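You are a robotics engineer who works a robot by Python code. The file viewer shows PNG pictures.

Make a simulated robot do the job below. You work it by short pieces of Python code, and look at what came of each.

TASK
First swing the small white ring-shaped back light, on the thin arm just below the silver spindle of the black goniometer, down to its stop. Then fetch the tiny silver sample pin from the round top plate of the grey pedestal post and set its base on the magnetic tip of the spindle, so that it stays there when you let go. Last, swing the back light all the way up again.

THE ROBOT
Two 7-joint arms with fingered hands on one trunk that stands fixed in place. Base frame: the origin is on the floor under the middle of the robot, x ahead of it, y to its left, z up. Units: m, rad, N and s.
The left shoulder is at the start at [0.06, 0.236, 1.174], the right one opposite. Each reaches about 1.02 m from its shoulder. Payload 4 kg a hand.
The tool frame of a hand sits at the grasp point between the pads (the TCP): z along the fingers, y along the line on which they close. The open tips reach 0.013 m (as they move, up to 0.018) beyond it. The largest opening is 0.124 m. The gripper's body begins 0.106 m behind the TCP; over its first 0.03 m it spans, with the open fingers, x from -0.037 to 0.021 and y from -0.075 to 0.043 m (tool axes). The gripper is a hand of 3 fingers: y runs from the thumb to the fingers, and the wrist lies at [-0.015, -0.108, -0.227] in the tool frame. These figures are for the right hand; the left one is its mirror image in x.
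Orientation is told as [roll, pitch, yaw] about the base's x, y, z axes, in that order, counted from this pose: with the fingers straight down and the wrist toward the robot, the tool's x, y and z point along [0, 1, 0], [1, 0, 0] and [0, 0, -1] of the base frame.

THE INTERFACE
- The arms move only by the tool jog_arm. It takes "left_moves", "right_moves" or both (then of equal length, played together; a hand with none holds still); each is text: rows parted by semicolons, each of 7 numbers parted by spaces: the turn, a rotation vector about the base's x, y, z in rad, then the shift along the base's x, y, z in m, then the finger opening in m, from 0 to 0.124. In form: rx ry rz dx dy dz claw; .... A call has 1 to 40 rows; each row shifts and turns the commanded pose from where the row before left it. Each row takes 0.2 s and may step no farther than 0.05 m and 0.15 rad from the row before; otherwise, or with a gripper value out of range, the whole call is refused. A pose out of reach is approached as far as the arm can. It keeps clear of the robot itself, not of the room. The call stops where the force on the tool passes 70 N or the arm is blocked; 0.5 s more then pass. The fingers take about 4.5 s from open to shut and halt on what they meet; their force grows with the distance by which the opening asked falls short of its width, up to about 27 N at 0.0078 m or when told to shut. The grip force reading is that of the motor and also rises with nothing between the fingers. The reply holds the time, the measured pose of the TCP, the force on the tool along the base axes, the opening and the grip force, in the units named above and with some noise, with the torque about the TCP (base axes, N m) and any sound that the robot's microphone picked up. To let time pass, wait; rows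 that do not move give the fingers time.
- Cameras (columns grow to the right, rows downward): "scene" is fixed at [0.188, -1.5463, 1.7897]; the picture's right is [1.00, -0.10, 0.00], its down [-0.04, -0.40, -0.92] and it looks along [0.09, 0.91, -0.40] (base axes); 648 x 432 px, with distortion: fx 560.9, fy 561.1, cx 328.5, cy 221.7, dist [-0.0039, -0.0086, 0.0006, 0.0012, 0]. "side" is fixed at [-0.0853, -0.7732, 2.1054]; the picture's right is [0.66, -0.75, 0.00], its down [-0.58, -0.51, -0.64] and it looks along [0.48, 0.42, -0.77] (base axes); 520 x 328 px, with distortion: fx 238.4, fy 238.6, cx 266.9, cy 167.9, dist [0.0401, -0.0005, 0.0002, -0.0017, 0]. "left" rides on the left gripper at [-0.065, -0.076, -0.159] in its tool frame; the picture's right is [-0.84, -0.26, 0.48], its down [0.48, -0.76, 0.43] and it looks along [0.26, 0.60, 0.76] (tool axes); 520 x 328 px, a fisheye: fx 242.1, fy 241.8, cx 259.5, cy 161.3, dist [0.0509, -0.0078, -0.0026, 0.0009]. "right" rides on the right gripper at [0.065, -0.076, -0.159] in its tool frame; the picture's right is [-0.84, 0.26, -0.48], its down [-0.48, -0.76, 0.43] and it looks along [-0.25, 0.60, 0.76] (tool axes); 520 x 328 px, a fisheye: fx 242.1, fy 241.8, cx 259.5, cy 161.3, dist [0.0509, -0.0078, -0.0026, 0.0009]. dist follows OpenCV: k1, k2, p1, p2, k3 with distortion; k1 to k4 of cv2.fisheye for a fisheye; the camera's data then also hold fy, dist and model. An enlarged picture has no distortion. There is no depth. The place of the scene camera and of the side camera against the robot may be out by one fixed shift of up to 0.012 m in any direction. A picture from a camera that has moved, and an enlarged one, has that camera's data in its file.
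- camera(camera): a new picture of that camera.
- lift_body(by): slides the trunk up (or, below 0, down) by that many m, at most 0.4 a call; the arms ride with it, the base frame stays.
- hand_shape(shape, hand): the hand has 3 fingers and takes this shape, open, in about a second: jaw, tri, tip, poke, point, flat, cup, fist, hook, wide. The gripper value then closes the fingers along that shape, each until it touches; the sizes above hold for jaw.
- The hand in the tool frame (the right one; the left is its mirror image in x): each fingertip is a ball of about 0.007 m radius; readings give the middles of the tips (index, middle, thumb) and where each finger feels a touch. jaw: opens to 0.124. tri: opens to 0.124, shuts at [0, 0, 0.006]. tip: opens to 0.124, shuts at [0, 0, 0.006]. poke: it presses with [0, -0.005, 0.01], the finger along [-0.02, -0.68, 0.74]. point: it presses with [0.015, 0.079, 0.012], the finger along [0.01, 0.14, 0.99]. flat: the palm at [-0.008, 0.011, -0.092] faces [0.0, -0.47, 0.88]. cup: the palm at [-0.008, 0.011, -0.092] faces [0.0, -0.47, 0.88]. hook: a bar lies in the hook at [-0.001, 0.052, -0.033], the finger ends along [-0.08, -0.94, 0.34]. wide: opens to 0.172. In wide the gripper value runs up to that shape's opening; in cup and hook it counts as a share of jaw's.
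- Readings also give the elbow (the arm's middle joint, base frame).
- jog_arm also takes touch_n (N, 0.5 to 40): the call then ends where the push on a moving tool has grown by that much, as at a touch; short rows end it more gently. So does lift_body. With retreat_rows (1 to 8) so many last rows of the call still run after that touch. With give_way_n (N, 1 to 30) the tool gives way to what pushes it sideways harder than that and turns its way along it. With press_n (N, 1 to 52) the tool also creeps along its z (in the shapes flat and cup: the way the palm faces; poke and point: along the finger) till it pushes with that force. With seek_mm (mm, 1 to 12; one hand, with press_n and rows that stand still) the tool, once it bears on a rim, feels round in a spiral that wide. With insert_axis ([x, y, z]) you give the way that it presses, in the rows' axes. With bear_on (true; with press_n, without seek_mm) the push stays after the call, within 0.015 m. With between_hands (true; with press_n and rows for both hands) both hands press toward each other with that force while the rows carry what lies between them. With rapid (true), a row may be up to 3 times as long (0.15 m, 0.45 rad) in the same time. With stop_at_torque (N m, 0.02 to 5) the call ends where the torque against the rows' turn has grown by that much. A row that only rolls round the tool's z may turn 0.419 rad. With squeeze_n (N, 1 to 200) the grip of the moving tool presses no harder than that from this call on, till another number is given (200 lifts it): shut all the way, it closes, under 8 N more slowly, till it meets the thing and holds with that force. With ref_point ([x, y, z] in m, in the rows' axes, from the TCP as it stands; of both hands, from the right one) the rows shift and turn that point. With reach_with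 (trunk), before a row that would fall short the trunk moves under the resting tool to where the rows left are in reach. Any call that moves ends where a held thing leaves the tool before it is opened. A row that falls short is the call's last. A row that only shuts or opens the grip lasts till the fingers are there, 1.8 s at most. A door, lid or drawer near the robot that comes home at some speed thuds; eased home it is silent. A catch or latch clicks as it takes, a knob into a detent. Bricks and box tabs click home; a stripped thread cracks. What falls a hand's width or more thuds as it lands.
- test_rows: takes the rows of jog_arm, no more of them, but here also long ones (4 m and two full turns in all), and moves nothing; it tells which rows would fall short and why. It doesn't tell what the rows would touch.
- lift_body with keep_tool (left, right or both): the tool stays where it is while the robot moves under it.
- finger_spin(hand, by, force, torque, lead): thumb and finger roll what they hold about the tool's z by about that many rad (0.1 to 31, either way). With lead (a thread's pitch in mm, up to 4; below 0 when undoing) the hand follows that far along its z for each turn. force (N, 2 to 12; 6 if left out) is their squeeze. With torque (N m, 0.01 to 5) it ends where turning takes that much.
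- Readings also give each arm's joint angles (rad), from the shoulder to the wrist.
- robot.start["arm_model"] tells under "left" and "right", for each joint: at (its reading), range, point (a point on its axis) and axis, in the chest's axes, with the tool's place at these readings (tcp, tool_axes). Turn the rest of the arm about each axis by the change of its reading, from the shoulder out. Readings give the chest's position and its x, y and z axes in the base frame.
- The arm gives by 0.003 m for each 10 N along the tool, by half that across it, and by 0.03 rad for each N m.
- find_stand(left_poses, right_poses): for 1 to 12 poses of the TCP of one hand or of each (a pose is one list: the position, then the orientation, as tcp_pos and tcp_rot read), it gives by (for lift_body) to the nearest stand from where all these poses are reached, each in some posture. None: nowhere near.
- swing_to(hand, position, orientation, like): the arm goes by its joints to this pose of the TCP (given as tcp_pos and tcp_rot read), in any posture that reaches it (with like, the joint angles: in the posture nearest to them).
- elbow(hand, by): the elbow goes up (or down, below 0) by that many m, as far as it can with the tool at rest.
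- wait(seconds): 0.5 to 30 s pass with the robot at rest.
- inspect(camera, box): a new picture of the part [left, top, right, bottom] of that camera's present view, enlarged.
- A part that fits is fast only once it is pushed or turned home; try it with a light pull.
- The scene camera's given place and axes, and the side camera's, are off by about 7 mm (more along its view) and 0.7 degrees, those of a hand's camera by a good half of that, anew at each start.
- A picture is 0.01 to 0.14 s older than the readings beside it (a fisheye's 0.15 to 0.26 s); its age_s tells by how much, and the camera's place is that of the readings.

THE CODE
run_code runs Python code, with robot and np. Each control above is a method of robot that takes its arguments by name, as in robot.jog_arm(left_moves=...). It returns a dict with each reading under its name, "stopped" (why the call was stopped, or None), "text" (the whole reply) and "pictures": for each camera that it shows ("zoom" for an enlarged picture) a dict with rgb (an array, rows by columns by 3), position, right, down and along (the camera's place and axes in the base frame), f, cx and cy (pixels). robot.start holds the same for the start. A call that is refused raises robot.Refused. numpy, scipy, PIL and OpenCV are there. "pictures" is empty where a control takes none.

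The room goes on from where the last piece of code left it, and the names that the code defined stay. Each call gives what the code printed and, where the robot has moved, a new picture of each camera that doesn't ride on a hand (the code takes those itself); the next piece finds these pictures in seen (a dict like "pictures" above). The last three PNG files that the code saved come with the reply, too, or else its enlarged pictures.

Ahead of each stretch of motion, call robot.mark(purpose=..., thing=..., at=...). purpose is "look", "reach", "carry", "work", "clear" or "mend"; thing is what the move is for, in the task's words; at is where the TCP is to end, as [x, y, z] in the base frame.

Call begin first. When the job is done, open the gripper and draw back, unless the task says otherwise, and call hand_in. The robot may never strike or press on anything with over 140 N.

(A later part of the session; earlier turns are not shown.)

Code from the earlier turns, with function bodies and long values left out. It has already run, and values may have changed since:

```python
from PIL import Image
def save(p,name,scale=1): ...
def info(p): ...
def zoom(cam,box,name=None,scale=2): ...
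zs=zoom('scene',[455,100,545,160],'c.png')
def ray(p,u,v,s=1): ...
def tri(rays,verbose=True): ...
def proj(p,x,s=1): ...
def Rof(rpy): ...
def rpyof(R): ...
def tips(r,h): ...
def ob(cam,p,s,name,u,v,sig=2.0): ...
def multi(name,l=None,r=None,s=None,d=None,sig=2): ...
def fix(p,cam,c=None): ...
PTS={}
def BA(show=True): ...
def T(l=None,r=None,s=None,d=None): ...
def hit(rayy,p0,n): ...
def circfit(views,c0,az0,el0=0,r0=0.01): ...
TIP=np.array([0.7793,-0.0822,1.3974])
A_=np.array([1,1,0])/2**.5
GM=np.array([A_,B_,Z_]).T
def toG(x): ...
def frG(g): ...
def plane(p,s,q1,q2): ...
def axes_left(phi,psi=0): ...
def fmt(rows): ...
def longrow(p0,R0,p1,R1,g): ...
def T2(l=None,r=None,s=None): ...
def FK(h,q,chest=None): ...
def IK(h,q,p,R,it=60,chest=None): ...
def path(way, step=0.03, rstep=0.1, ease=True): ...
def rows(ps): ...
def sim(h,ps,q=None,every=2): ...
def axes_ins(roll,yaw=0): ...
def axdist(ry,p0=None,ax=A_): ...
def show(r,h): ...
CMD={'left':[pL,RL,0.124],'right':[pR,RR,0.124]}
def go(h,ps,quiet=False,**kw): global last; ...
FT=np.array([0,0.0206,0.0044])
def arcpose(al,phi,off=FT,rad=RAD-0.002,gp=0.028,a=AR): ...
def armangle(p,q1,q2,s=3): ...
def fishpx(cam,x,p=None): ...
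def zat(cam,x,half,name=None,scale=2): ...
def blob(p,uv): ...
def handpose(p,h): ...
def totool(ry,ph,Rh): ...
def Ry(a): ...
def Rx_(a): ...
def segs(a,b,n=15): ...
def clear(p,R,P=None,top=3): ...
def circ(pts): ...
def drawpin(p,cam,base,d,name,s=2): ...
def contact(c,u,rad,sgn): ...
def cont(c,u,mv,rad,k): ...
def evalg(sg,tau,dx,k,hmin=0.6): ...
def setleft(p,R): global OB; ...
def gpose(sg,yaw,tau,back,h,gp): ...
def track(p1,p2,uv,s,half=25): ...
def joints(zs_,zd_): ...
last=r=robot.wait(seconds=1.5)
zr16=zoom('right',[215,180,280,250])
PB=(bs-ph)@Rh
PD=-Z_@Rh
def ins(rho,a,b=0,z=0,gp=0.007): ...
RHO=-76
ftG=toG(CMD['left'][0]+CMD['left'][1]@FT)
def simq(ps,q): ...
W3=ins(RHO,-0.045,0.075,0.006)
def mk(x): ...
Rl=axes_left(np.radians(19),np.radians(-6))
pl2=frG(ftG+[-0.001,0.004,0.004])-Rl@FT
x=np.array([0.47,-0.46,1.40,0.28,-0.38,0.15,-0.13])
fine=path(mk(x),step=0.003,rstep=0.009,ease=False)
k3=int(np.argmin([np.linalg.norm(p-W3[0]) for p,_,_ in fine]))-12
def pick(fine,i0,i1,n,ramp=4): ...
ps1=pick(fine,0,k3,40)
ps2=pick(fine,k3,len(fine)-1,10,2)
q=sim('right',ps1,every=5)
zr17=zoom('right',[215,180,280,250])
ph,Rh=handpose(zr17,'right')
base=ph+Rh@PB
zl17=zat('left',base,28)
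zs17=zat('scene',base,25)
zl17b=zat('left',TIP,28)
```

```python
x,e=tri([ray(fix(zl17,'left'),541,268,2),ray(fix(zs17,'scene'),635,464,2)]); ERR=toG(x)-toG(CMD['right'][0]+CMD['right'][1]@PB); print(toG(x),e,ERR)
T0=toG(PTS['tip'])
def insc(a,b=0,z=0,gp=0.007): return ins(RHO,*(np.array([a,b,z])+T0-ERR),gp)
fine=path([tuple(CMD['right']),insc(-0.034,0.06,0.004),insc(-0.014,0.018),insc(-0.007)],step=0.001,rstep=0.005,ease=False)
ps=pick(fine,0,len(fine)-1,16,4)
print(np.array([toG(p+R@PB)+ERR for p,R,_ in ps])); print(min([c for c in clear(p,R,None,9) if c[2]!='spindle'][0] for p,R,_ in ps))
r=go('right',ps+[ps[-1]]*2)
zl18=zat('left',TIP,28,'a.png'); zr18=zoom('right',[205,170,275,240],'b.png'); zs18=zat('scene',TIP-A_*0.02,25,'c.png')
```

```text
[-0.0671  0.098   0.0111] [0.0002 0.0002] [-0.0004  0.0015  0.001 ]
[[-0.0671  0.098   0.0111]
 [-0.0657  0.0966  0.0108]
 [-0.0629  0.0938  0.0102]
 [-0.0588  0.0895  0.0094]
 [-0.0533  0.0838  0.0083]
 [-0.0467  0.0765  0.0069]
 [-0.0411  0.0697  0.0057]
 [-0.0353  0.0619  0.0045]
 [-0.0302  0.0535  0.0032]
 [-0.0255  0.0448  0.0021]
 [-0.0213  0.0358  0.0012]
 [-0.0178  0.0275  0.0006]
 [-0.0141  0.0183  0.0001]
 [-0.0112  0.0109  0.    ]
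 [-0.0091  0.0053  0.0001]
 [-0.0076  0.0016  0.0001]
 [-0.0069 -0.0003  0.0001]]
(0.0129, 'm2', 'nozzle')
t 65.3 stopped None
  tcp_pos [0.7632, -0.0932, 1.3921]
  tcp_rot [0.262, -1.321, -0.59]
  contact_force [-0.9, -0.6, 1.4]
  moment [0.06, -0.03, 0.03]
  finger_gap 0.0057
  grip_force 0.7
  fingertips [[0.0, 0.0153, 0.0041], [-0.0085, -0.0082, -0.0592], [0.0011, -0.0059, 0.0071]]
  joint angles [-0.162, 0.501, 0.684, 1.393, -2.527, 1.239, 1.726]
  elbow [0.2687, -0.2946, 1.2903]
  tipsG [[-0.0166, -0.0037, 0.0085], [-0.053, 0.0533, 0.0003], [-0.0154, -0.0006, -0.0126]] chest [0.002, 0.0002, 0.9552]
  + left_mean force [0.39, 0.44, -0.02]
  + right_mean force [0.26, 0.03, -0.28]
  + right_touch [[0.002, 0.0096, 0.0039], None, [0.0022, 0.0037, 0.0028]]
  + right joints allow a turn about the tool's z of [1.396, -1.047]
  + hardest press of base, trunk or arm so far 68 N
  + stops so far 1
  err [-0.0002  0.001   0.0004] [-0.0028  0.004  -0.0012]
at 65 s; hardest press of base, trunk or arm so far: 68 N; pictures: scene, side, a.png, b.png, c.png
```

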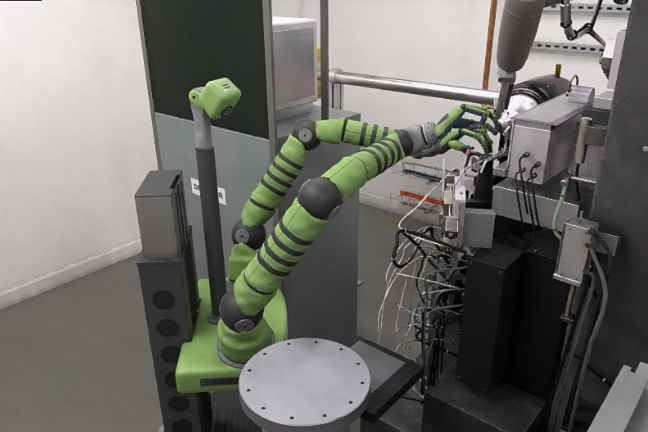

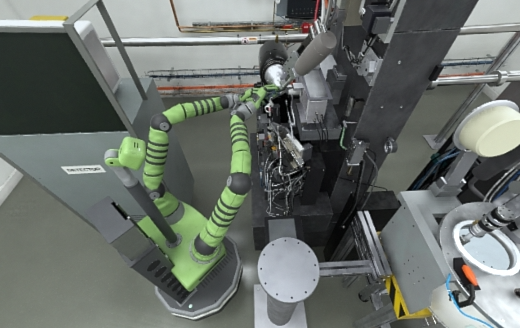

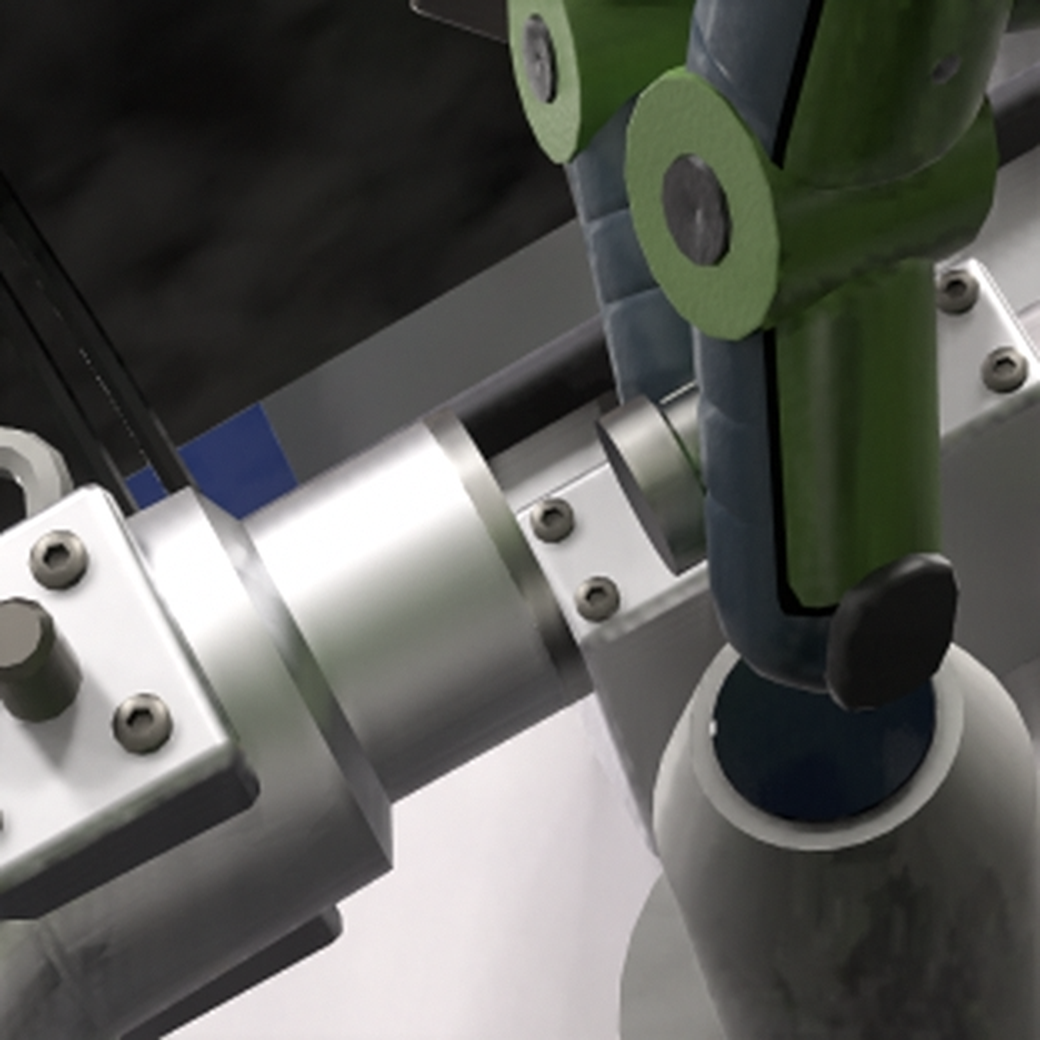

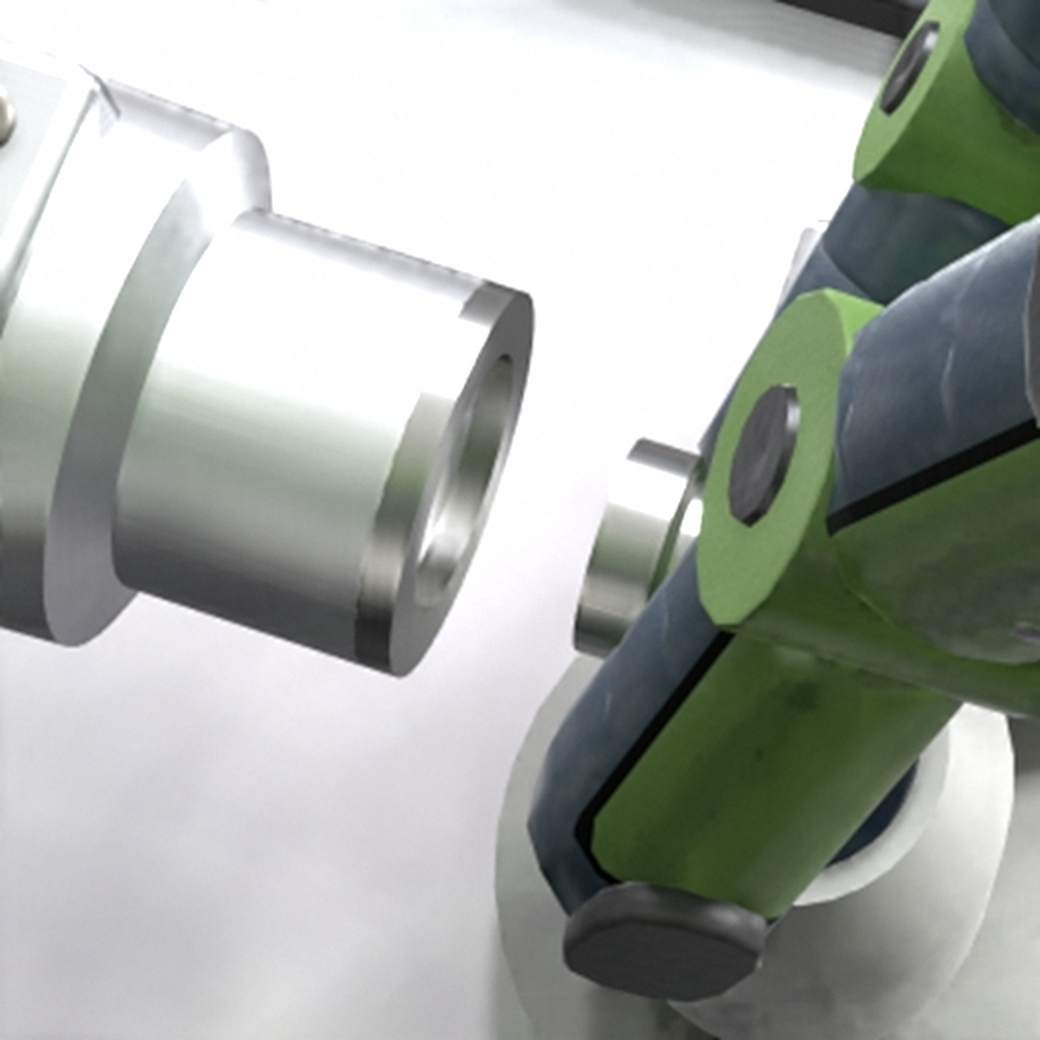

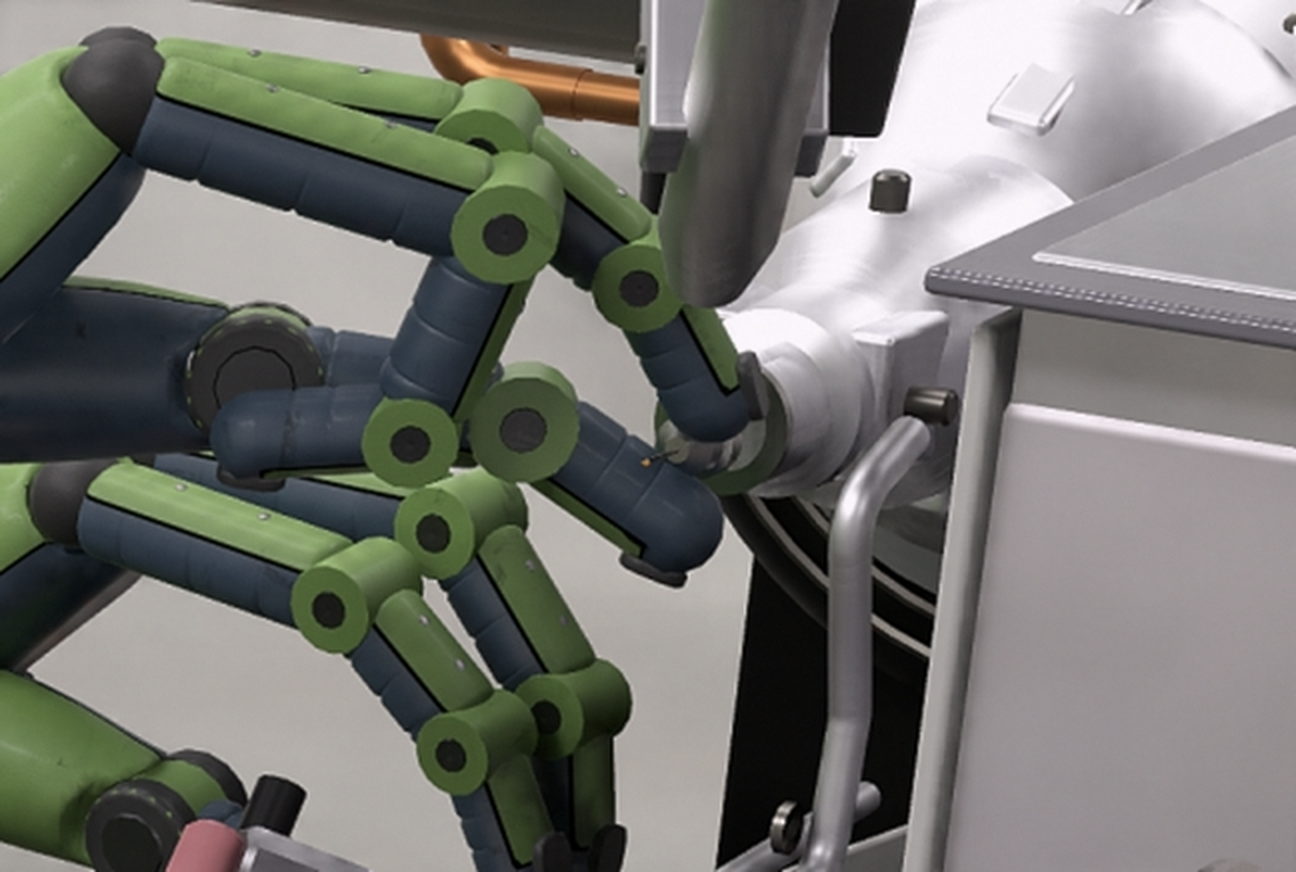

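```python
TP=PTS['tip']
dl=np.array([523,548])-proj(fix(zl18,'left'),TP,2); dr=np.array([462.5,484])-proj(fix(zr18,'right'),TP,2); ds=np.array([623.5,384])-proj(fix(zs,'scene'),TP,2); print(dl,dr,ds)
rl=ray(fix(zl18,'left'),*(np.array([639.5,499.5])-dl),2); rr_=ray(fix(zr18,'right'),*(np.array([609,543.5])-dr),2)
o,d=ray(fix(zs18,'scene'),*(np.array([646,462])-ds),2); rs=(o+A_*0.0213,d)
for RR_ in ([rl,rr_],[rl,rr_,rs],[rr_,rs]):
    x,e=tri(RR_);print((x-TP)@GM,e)
zd18=zat('side',TIP-A_*0.01,12,'a.png',3); zs18b=zat('scene',TIP-A_*0.01,10,'b.png',2)
print(proj(fix(zd18,'side'),TP,3),[proj(fix(zd18,'side'),x-A_*h,3) for h in (0,0.0102,0.0213)])
```

```text
[ 3.5325 -0.2545] [  2.6538 -35.2396] [0.8719 0.1937]
[-0.0086 -0.0013 -0.0004] [0.0001 0.0001]
[-0.0085 -0.0011 -0.0001] [0.0004 0.0003 0.0006]
[-0.0085 -0.001   0.    ] [0.0004 0.0004]
[798.2949 462.0414] [array([812.0459, 499.4031]), array([819.5229, 545.3746]), array([827.7487, 595.9499])]
at 65 s; hardest press of base, trunk or arm so far: 68 N; pictures: a.png, b.png
```

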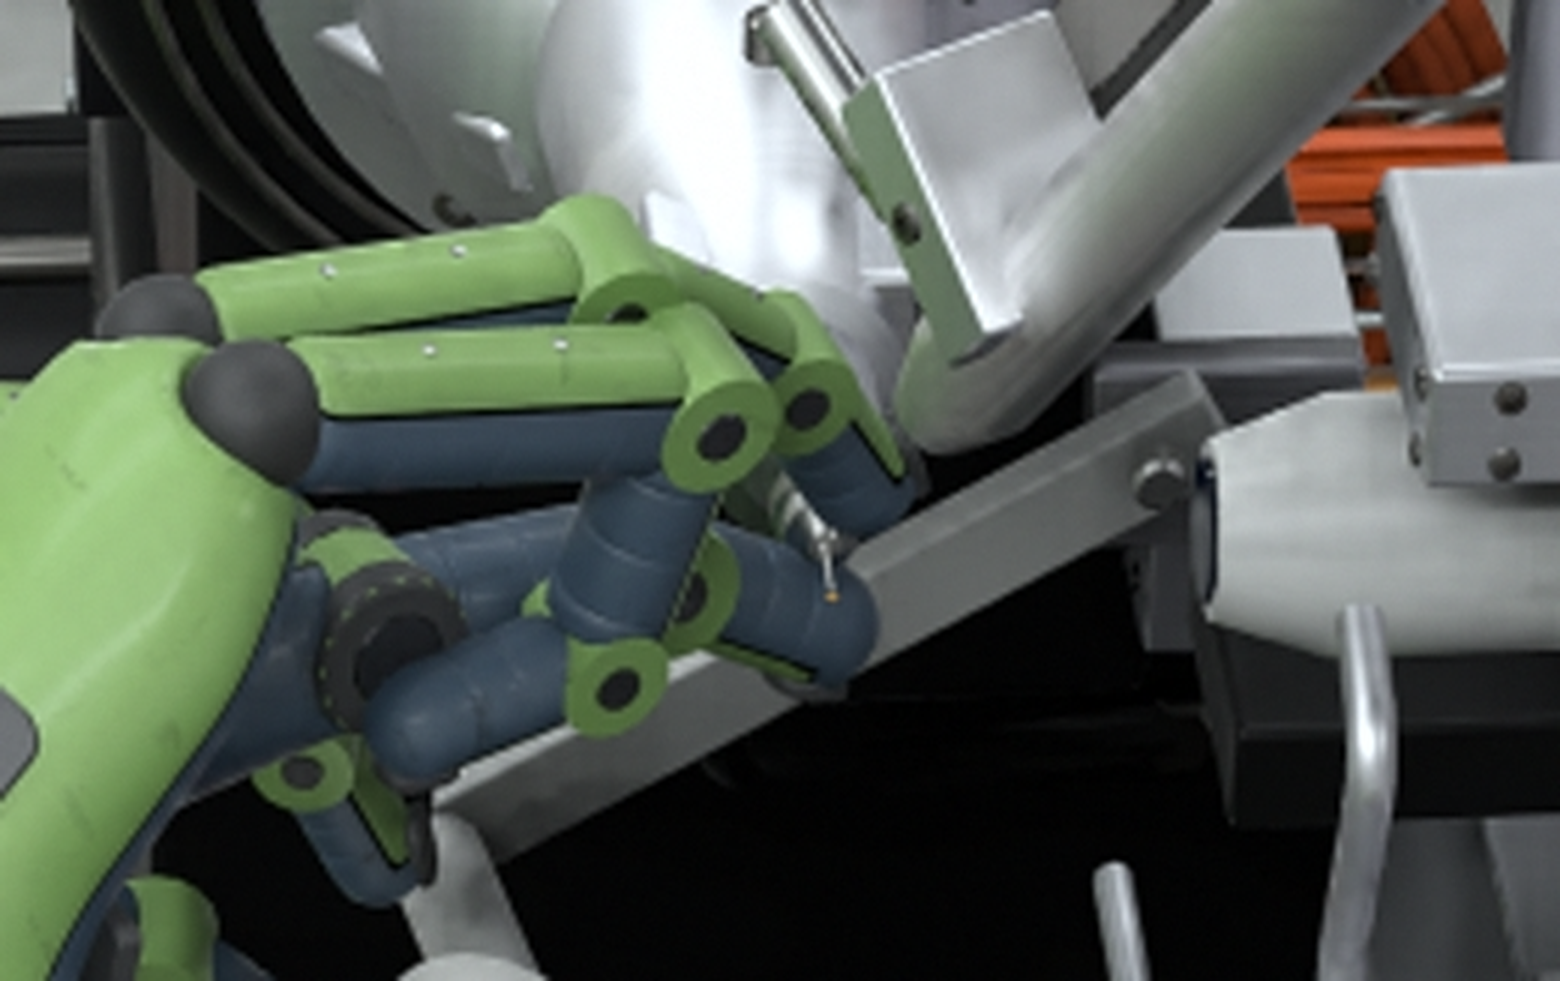

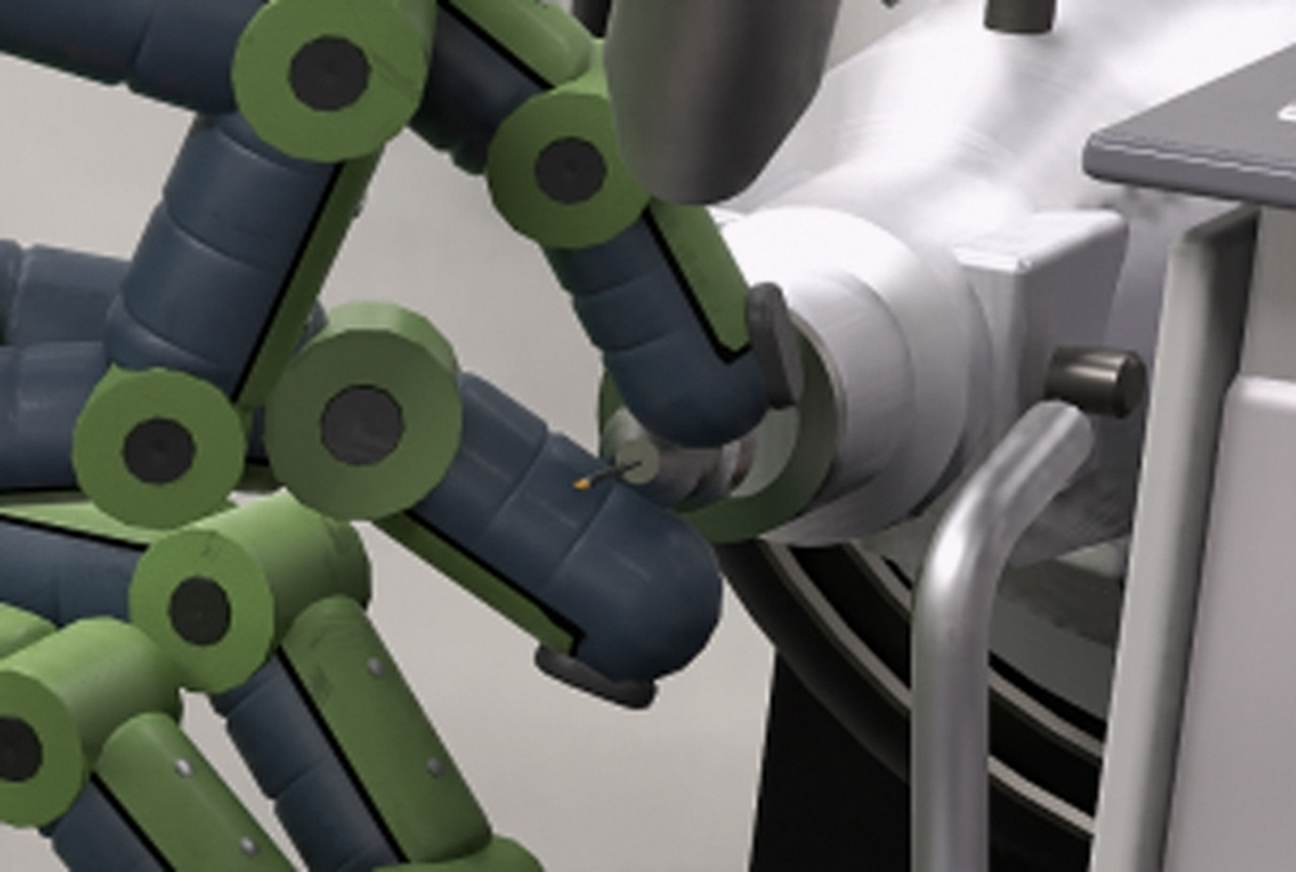

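```python
def nudge(steps,hold=2,**kw):
    p,R,gp=CMD['right'];ps=[(p,R,gp)]
    for s in steps: p=p+GM@(np.array(s)*0.001);ps.append((p,R,gp))
    return go('right',ps+[ps[-1]]*hold,**kw)
r=nudge([(1.2,0.5,0.1),(1.8,0.5,0.1),(1.8,0.2,0),(1.2,0,0)])
zl19=zat('left',TIP,28,'a.png'); zr19=zoom('right',[205,170,275,240],'b.png'); zs19=zat('scene',TIP-A_*0.01,10,'c.png',2)
```

```text
t 66.6 stopped None
  tcp_pos [0.7661, -0.0903, 1.3931]
  tcp_rot [0.26, -1.323, -0.588]
  contact_force [-0.1, -0.9, 0.1]
  moment [0.01, 0.05, 0.02]
  finger_gap 0.0057
  grip_force 0.1
  fingertips [[0.0, 0.0153, 0.0041], [-0.0085, -0.0082, -0.0592], [0.0011, -0.0059, 0.0071]]
  joint angles [-0.173, 0.515, 0.682, 1.375, -2.531, 1.241, 1.719]
  elbow [0.2765, -0.2915, 1.2873]
  tipsG [[-0.0125, -0.0036, 0.0096], [-0.0489, 0.0533, 0.0012], [-0.0113, -0.0007, -0.0116]] chest [0.002, 0.0002, 0.9552]
  + left_mean force [-0.21, -0.13, -0.48]
  + right_mean force [-0.28, 0.31, 0.31]
  + right_touch [[0.002, 0.01, 0.0034], None, [0.0014, 0.0032, 0.0023]]
  + right joints allow a turn about the tool's z of [1.396, -1.047]
  + hardest press of base, trunk or arm so far 68 N
  + stops so far 1
  err [-0.0007 -0.0012  0.0012] [-0.0044  0.0026 -0.0011]
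at 67 s; hardest press of base, trunk or arm so far: 68 N; pictures: scene, side, a.png, b.png, c.png
```

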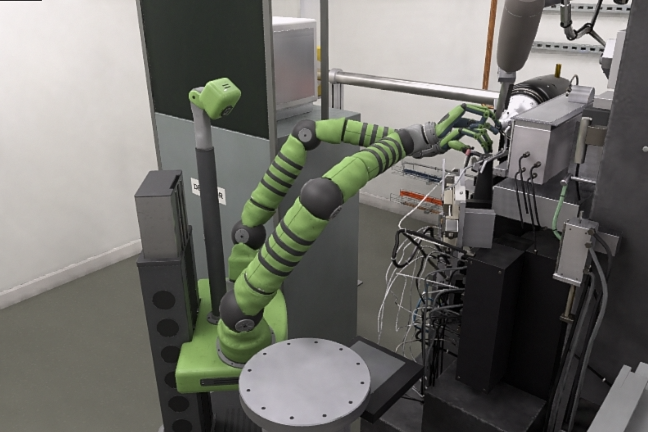

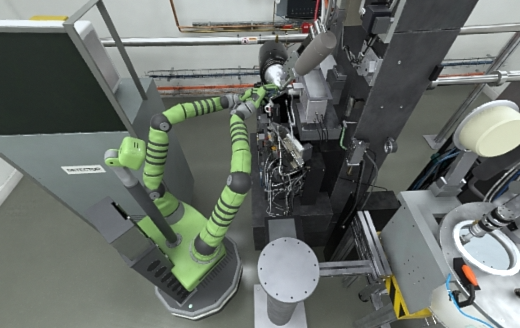

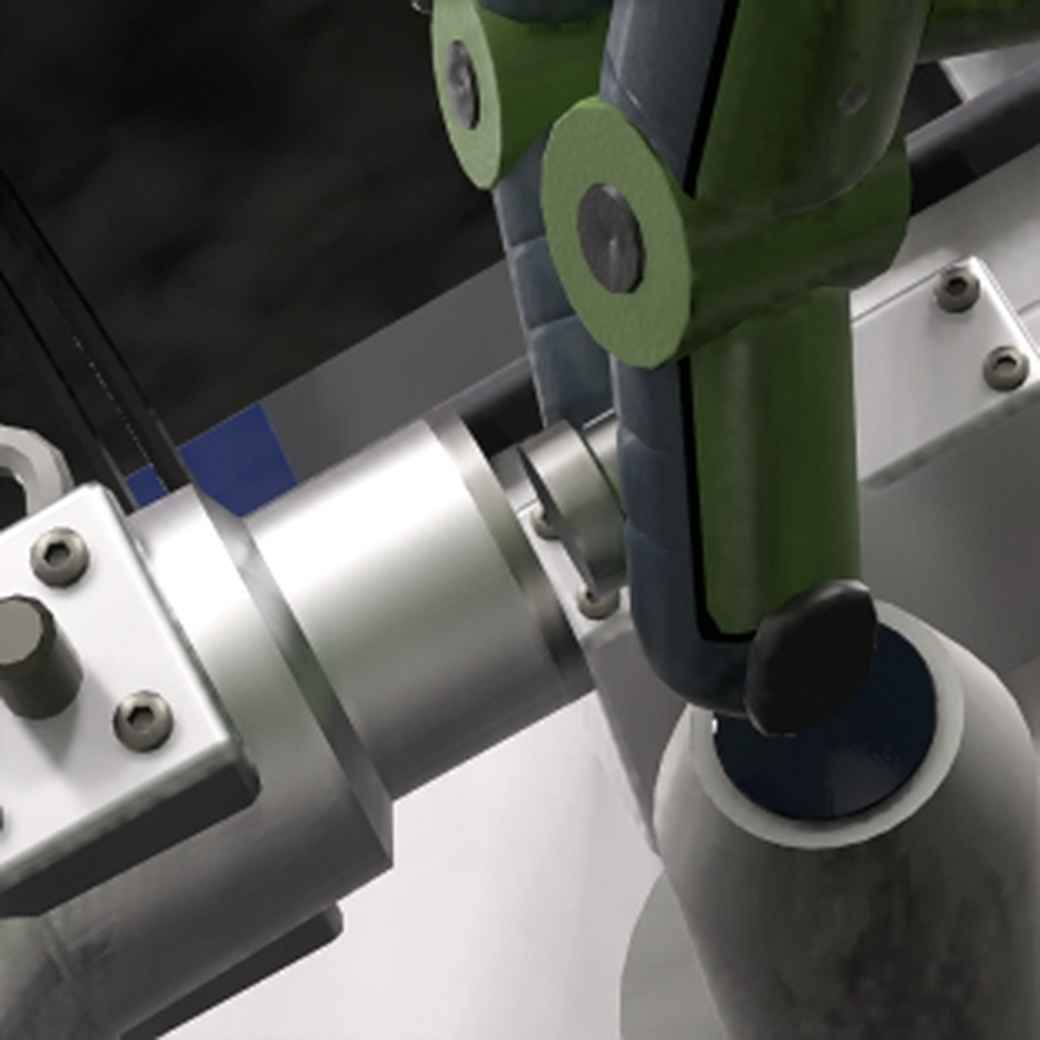

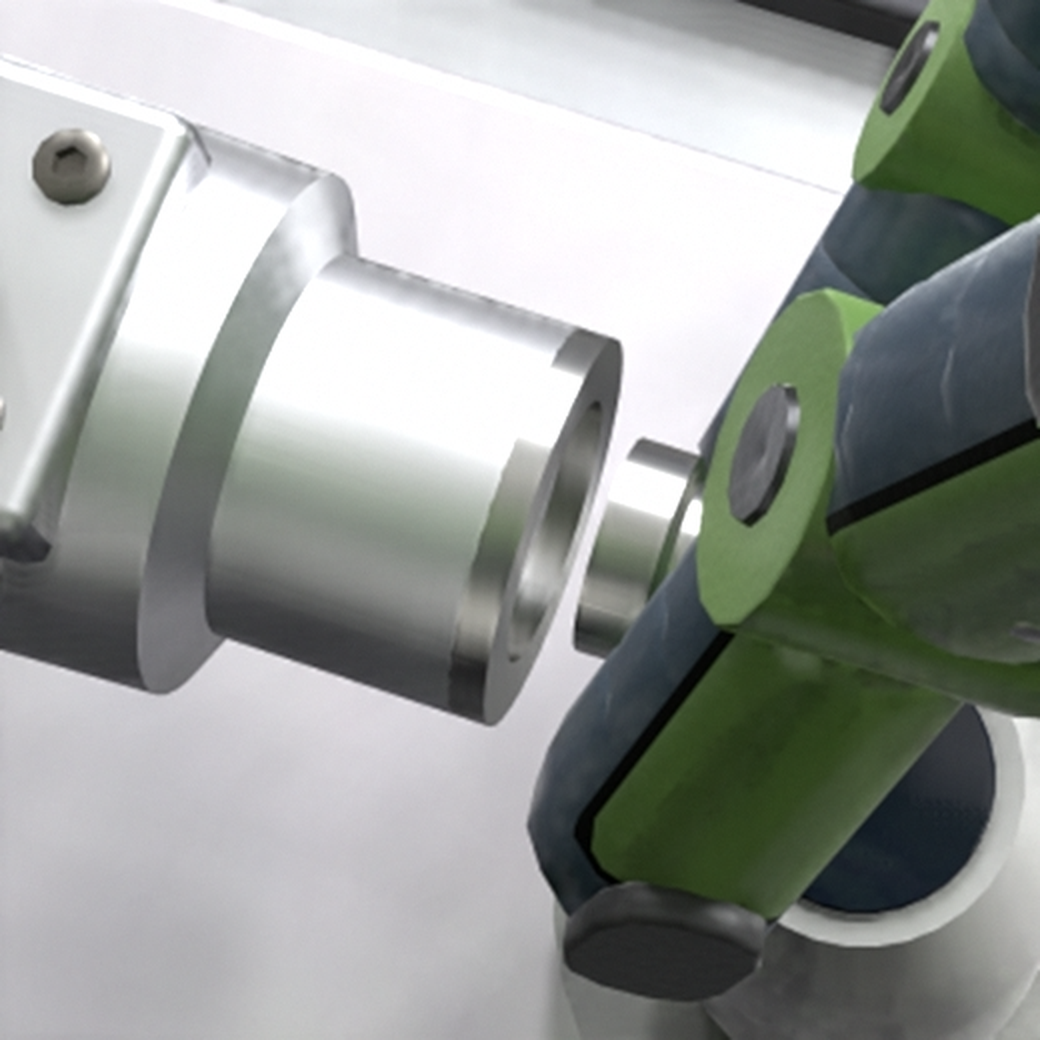

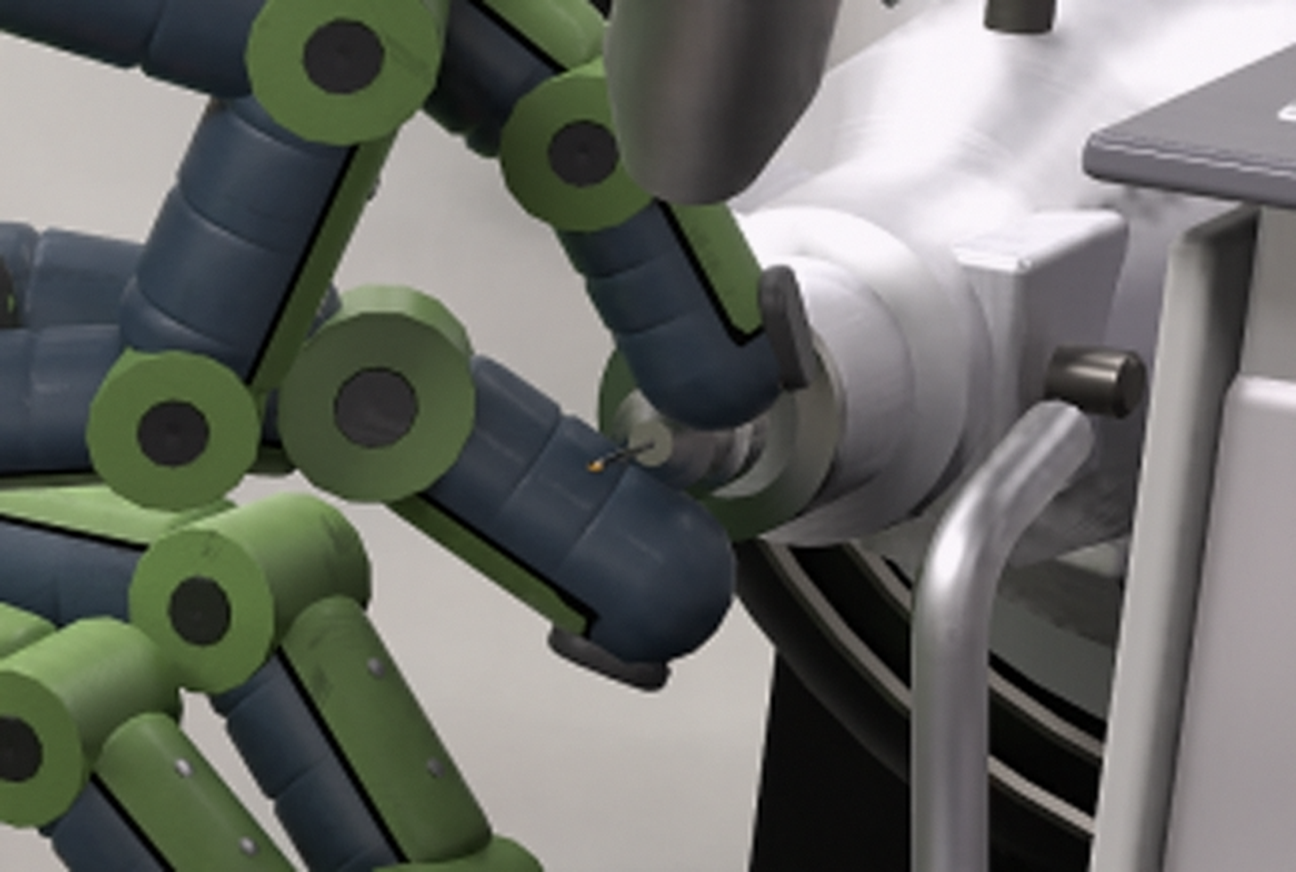

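```python
dl=np.array([524,546])-proj(fix(zl19,'left'),TP,2); dr=np.array([554,531.5])-proj(fix(zr19,'right'),TP,2)
rl=ray(fix(zl19,'left'),*(np.array([558.5,521])-dl),2); rr_=ray(fix(zr19,'right'),*(np.array([609,543.5])-dr),2)
o,d=ray(fix(zs19,'scene'),*(np.array([651,444])-ds*1.8),2); rs=(o+A_*0.0102,d)
x,e=tri([rl,rr_,rs]);off=(x-TP)@GM*1000;print(off,e)
assert abs(off[1])<1.5 and abs(off[2])<1.5
cb,cz=-off[1]*0.8,-off[2]*0.8
r=nudge([(0.8,cb/2,cz/2),(1.0,cb/2,cz/2),(1.0,0,0),(0.8,0,0),(0.6,0,0)],touch_n=2.5)
print(r['text'][-400:])
zl20=zat('left',TIP,28,'a.png'); zr20=zoom('right',[205,170,275,240],'b.png'); zs20=zat('scene',TIP-A_*0.01,10,'c.png',2)
```

```text
[-2.9821  0.2936  0.216 ] [0.0001 0.0001 0.0001]
t 68.2 stopped None
  tcp_pos [0.7692, -0.0868, 1.3929]
  tcp_rot [0.262, -1.323, -0.59]
  contact_force [-0.6, 0.3, 0.2]
  moment [0.03, -0.03, 0.03]
  finger_gap 0.0058
  grip_force 0.7
  fingertips [[0.0, 0.0153, 0.0041], [-0.0085, -0.0082, -0.0592], [0.0011, -0.0059, 0.0071]]
  joint angles [-0.18, 0.525, 0.681, 1.361, -2.534, 1.239, 1.716]
  elbow [0.2776, -0.2898, 1.2855]
  tipsG [[-0.0079, -0.0034, 0.0094], [-0.0442, 0.0536, 0.001], [-0.0066, -0.0004, -0.0118]] chest [0.0019, 0.0002, 0.9552]
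  + left_mean force [-0.03, -0.02, 0.19]
  + right_mean force [0.0, 0.12, -0.09]
  + right_touch [[0.0012, 0.0106, 0.0043], None, [0.0029, 0.0018, 0.0058]]
  + right joints allow a turn about the tool's z of [1.396, -1.047]
  + hardest press of base, trunk or arm so far 68 N
  + stops so far 1
  err [-0.0008 -0.0005  0.0012] [-0.004   0.0023 -0.0012]
t_joint angles: [-0.18, 0.525, 0.681, 1.361, -2.534, 1.239, 1.716]
right_elbow: [0.2776, -0.2898, 1.2855]
right joints allow a turn about the tool's z of: [1.396, -1.047]
trunk travel left (down, up): [-0.318, 0.272]
chest position: [0.0019, 0.0002, 0.9552]
chest axes: [[1.0, 0.0, -0.0023], [0.0, 1.0, -0.0001], [0.0023, 0.0001, 1.0]]
hardest press of base, trunk or arm so far: 68 N
stops so far: 1
at 68 s; hardest press of base, trunk or arm so far: 68 N; pictures: scene, side, a.png, b.png, c.png
```

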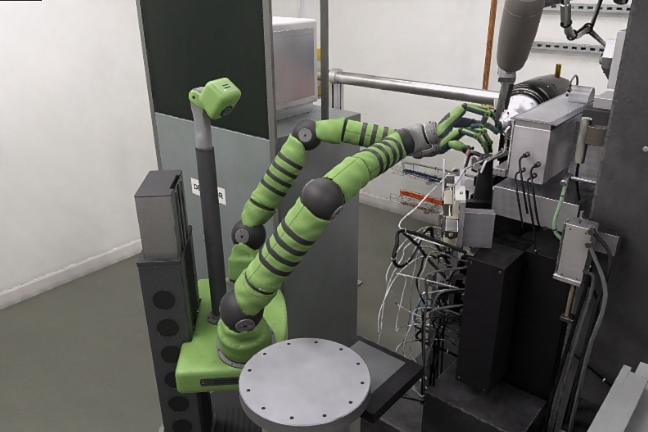

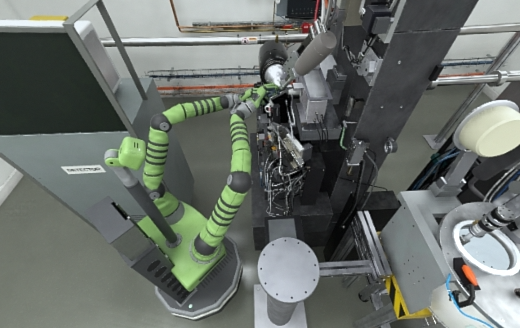

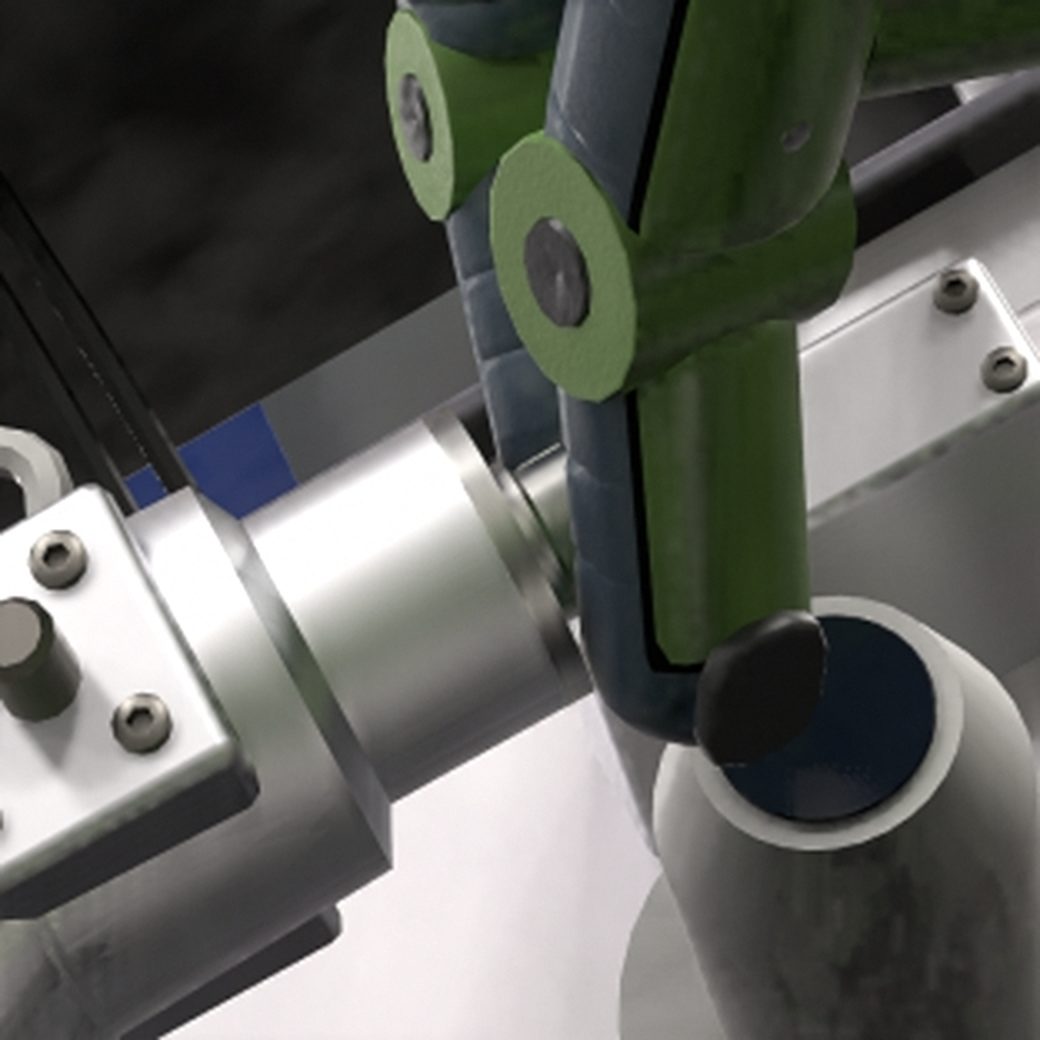

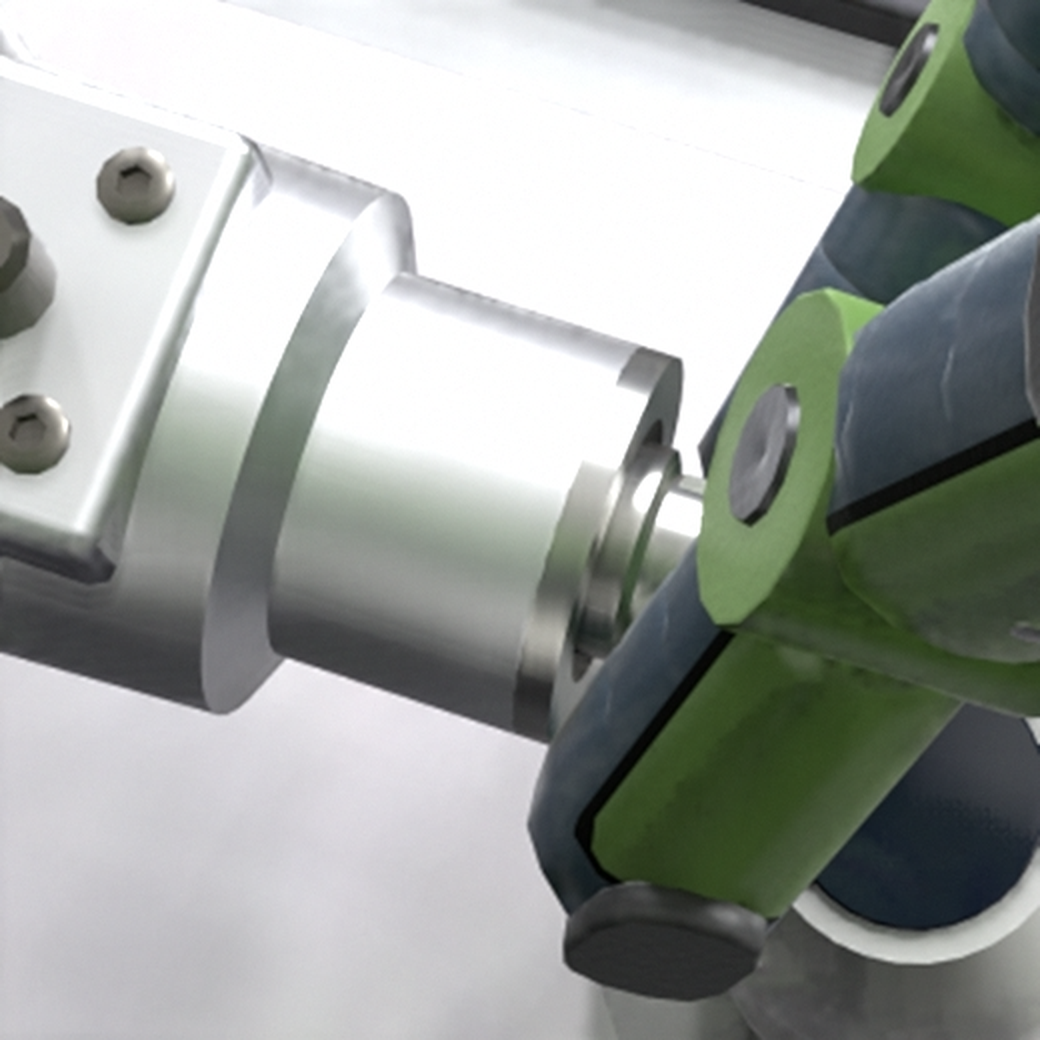

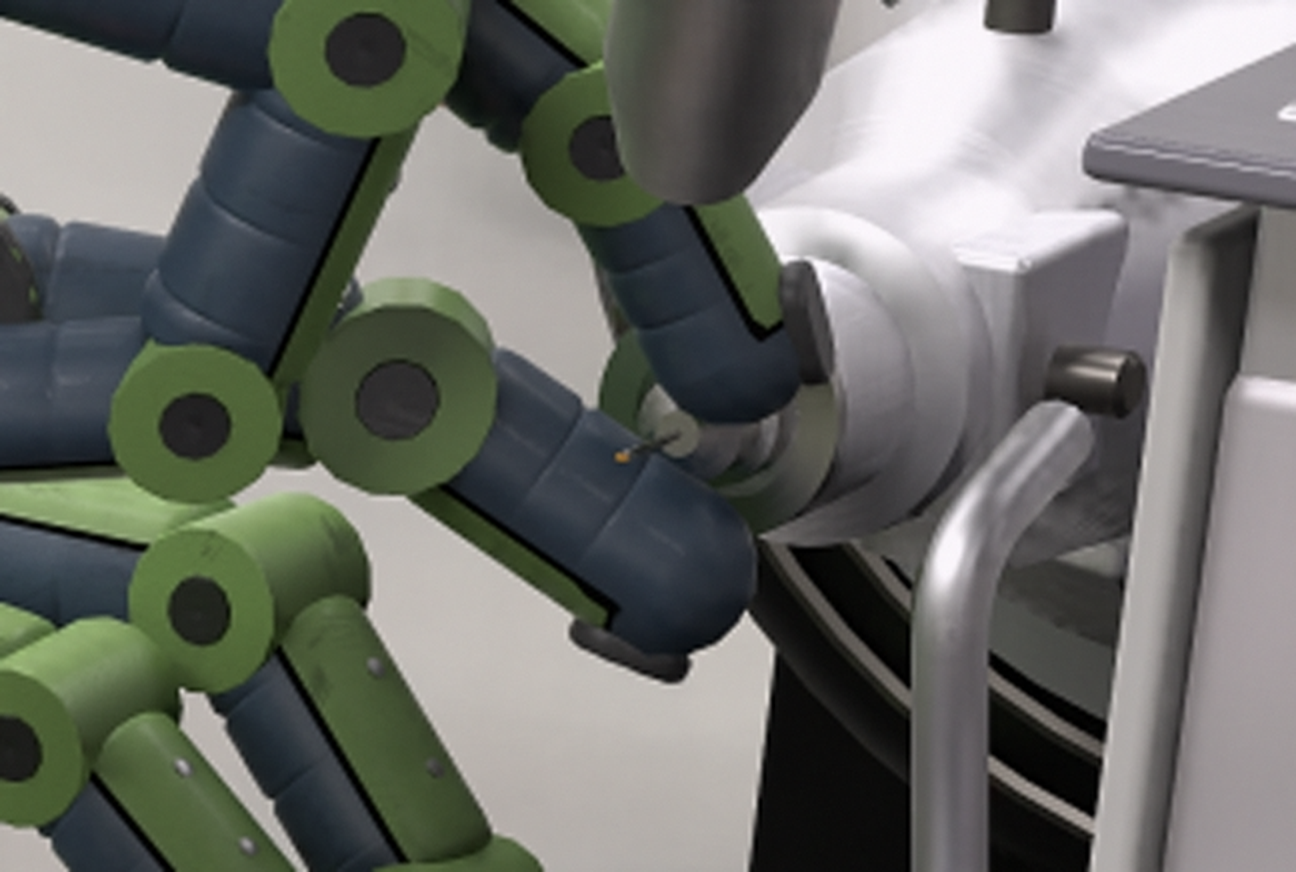

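```python
p,R,gp=CMD['right']
robot.mark(purpose='clear',thing='sample pin',at=[float(v) for v in p-A_*0.002])
ps=[(p,R,gp),(p,R,0.013),(p-A_*0.0004,R,0.018),(p-A_*0.0011,R,0.023),(p-A_*0.0018,R,0.026),(p-A_*0.002,R,0.026),(p-A_*0.002,R,0.026)]
r=go('right',ps)
zl21=zat('left',TIP,28,'a.png'); zr21=zoom('right',[205,170,275,240],'b.png'); zs21=zat('scene',TIP-A_*0.01,10,'c.png',2)
```

```text
t 70.8 stopped None
  tcp_pos [0.7684, -0.0877, 1.392]
  tcp_rot [0.262, -1.323, -0.588]
  contact_force [-0.1, -0.6, -0.5]
  moment [-0.01, -0.01, 0.04]
  finger_gap 0.0236
  grip_force 0.1
  fingertips [[-0.0005, 0.0197, 0.0045], [-0.0095, -0.0096, -0.0574], [0.0009, -0.0184, 0.0085]]
  joint angles [-0.178, 0.524, 0.681, 1.367, -2.532, 1.239, 1.717]
  elbow [0.2769, -0.2885, 1.2866]
  tipsG [[-0.0091, -0.005, 0.0126], [-0.0457, 0.0518, -0.0017], [-0.008, 0.0013, -0.0252]] chest [0.002, 0.0002, 0.9552]
  + right joints allow a turn about the tool's z of [1.396, -1.047]
  + hardest press of base, trunk or arm so far 68 N
  + stops so far 1
  err [-0.0001 -0.      0.0003] [-0.004   0.0023  0.0008]
at 71 s; hardest press of base, trunk or arm so far: 68 N; pictures: scene, side, a.png, b.png, c.png
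```

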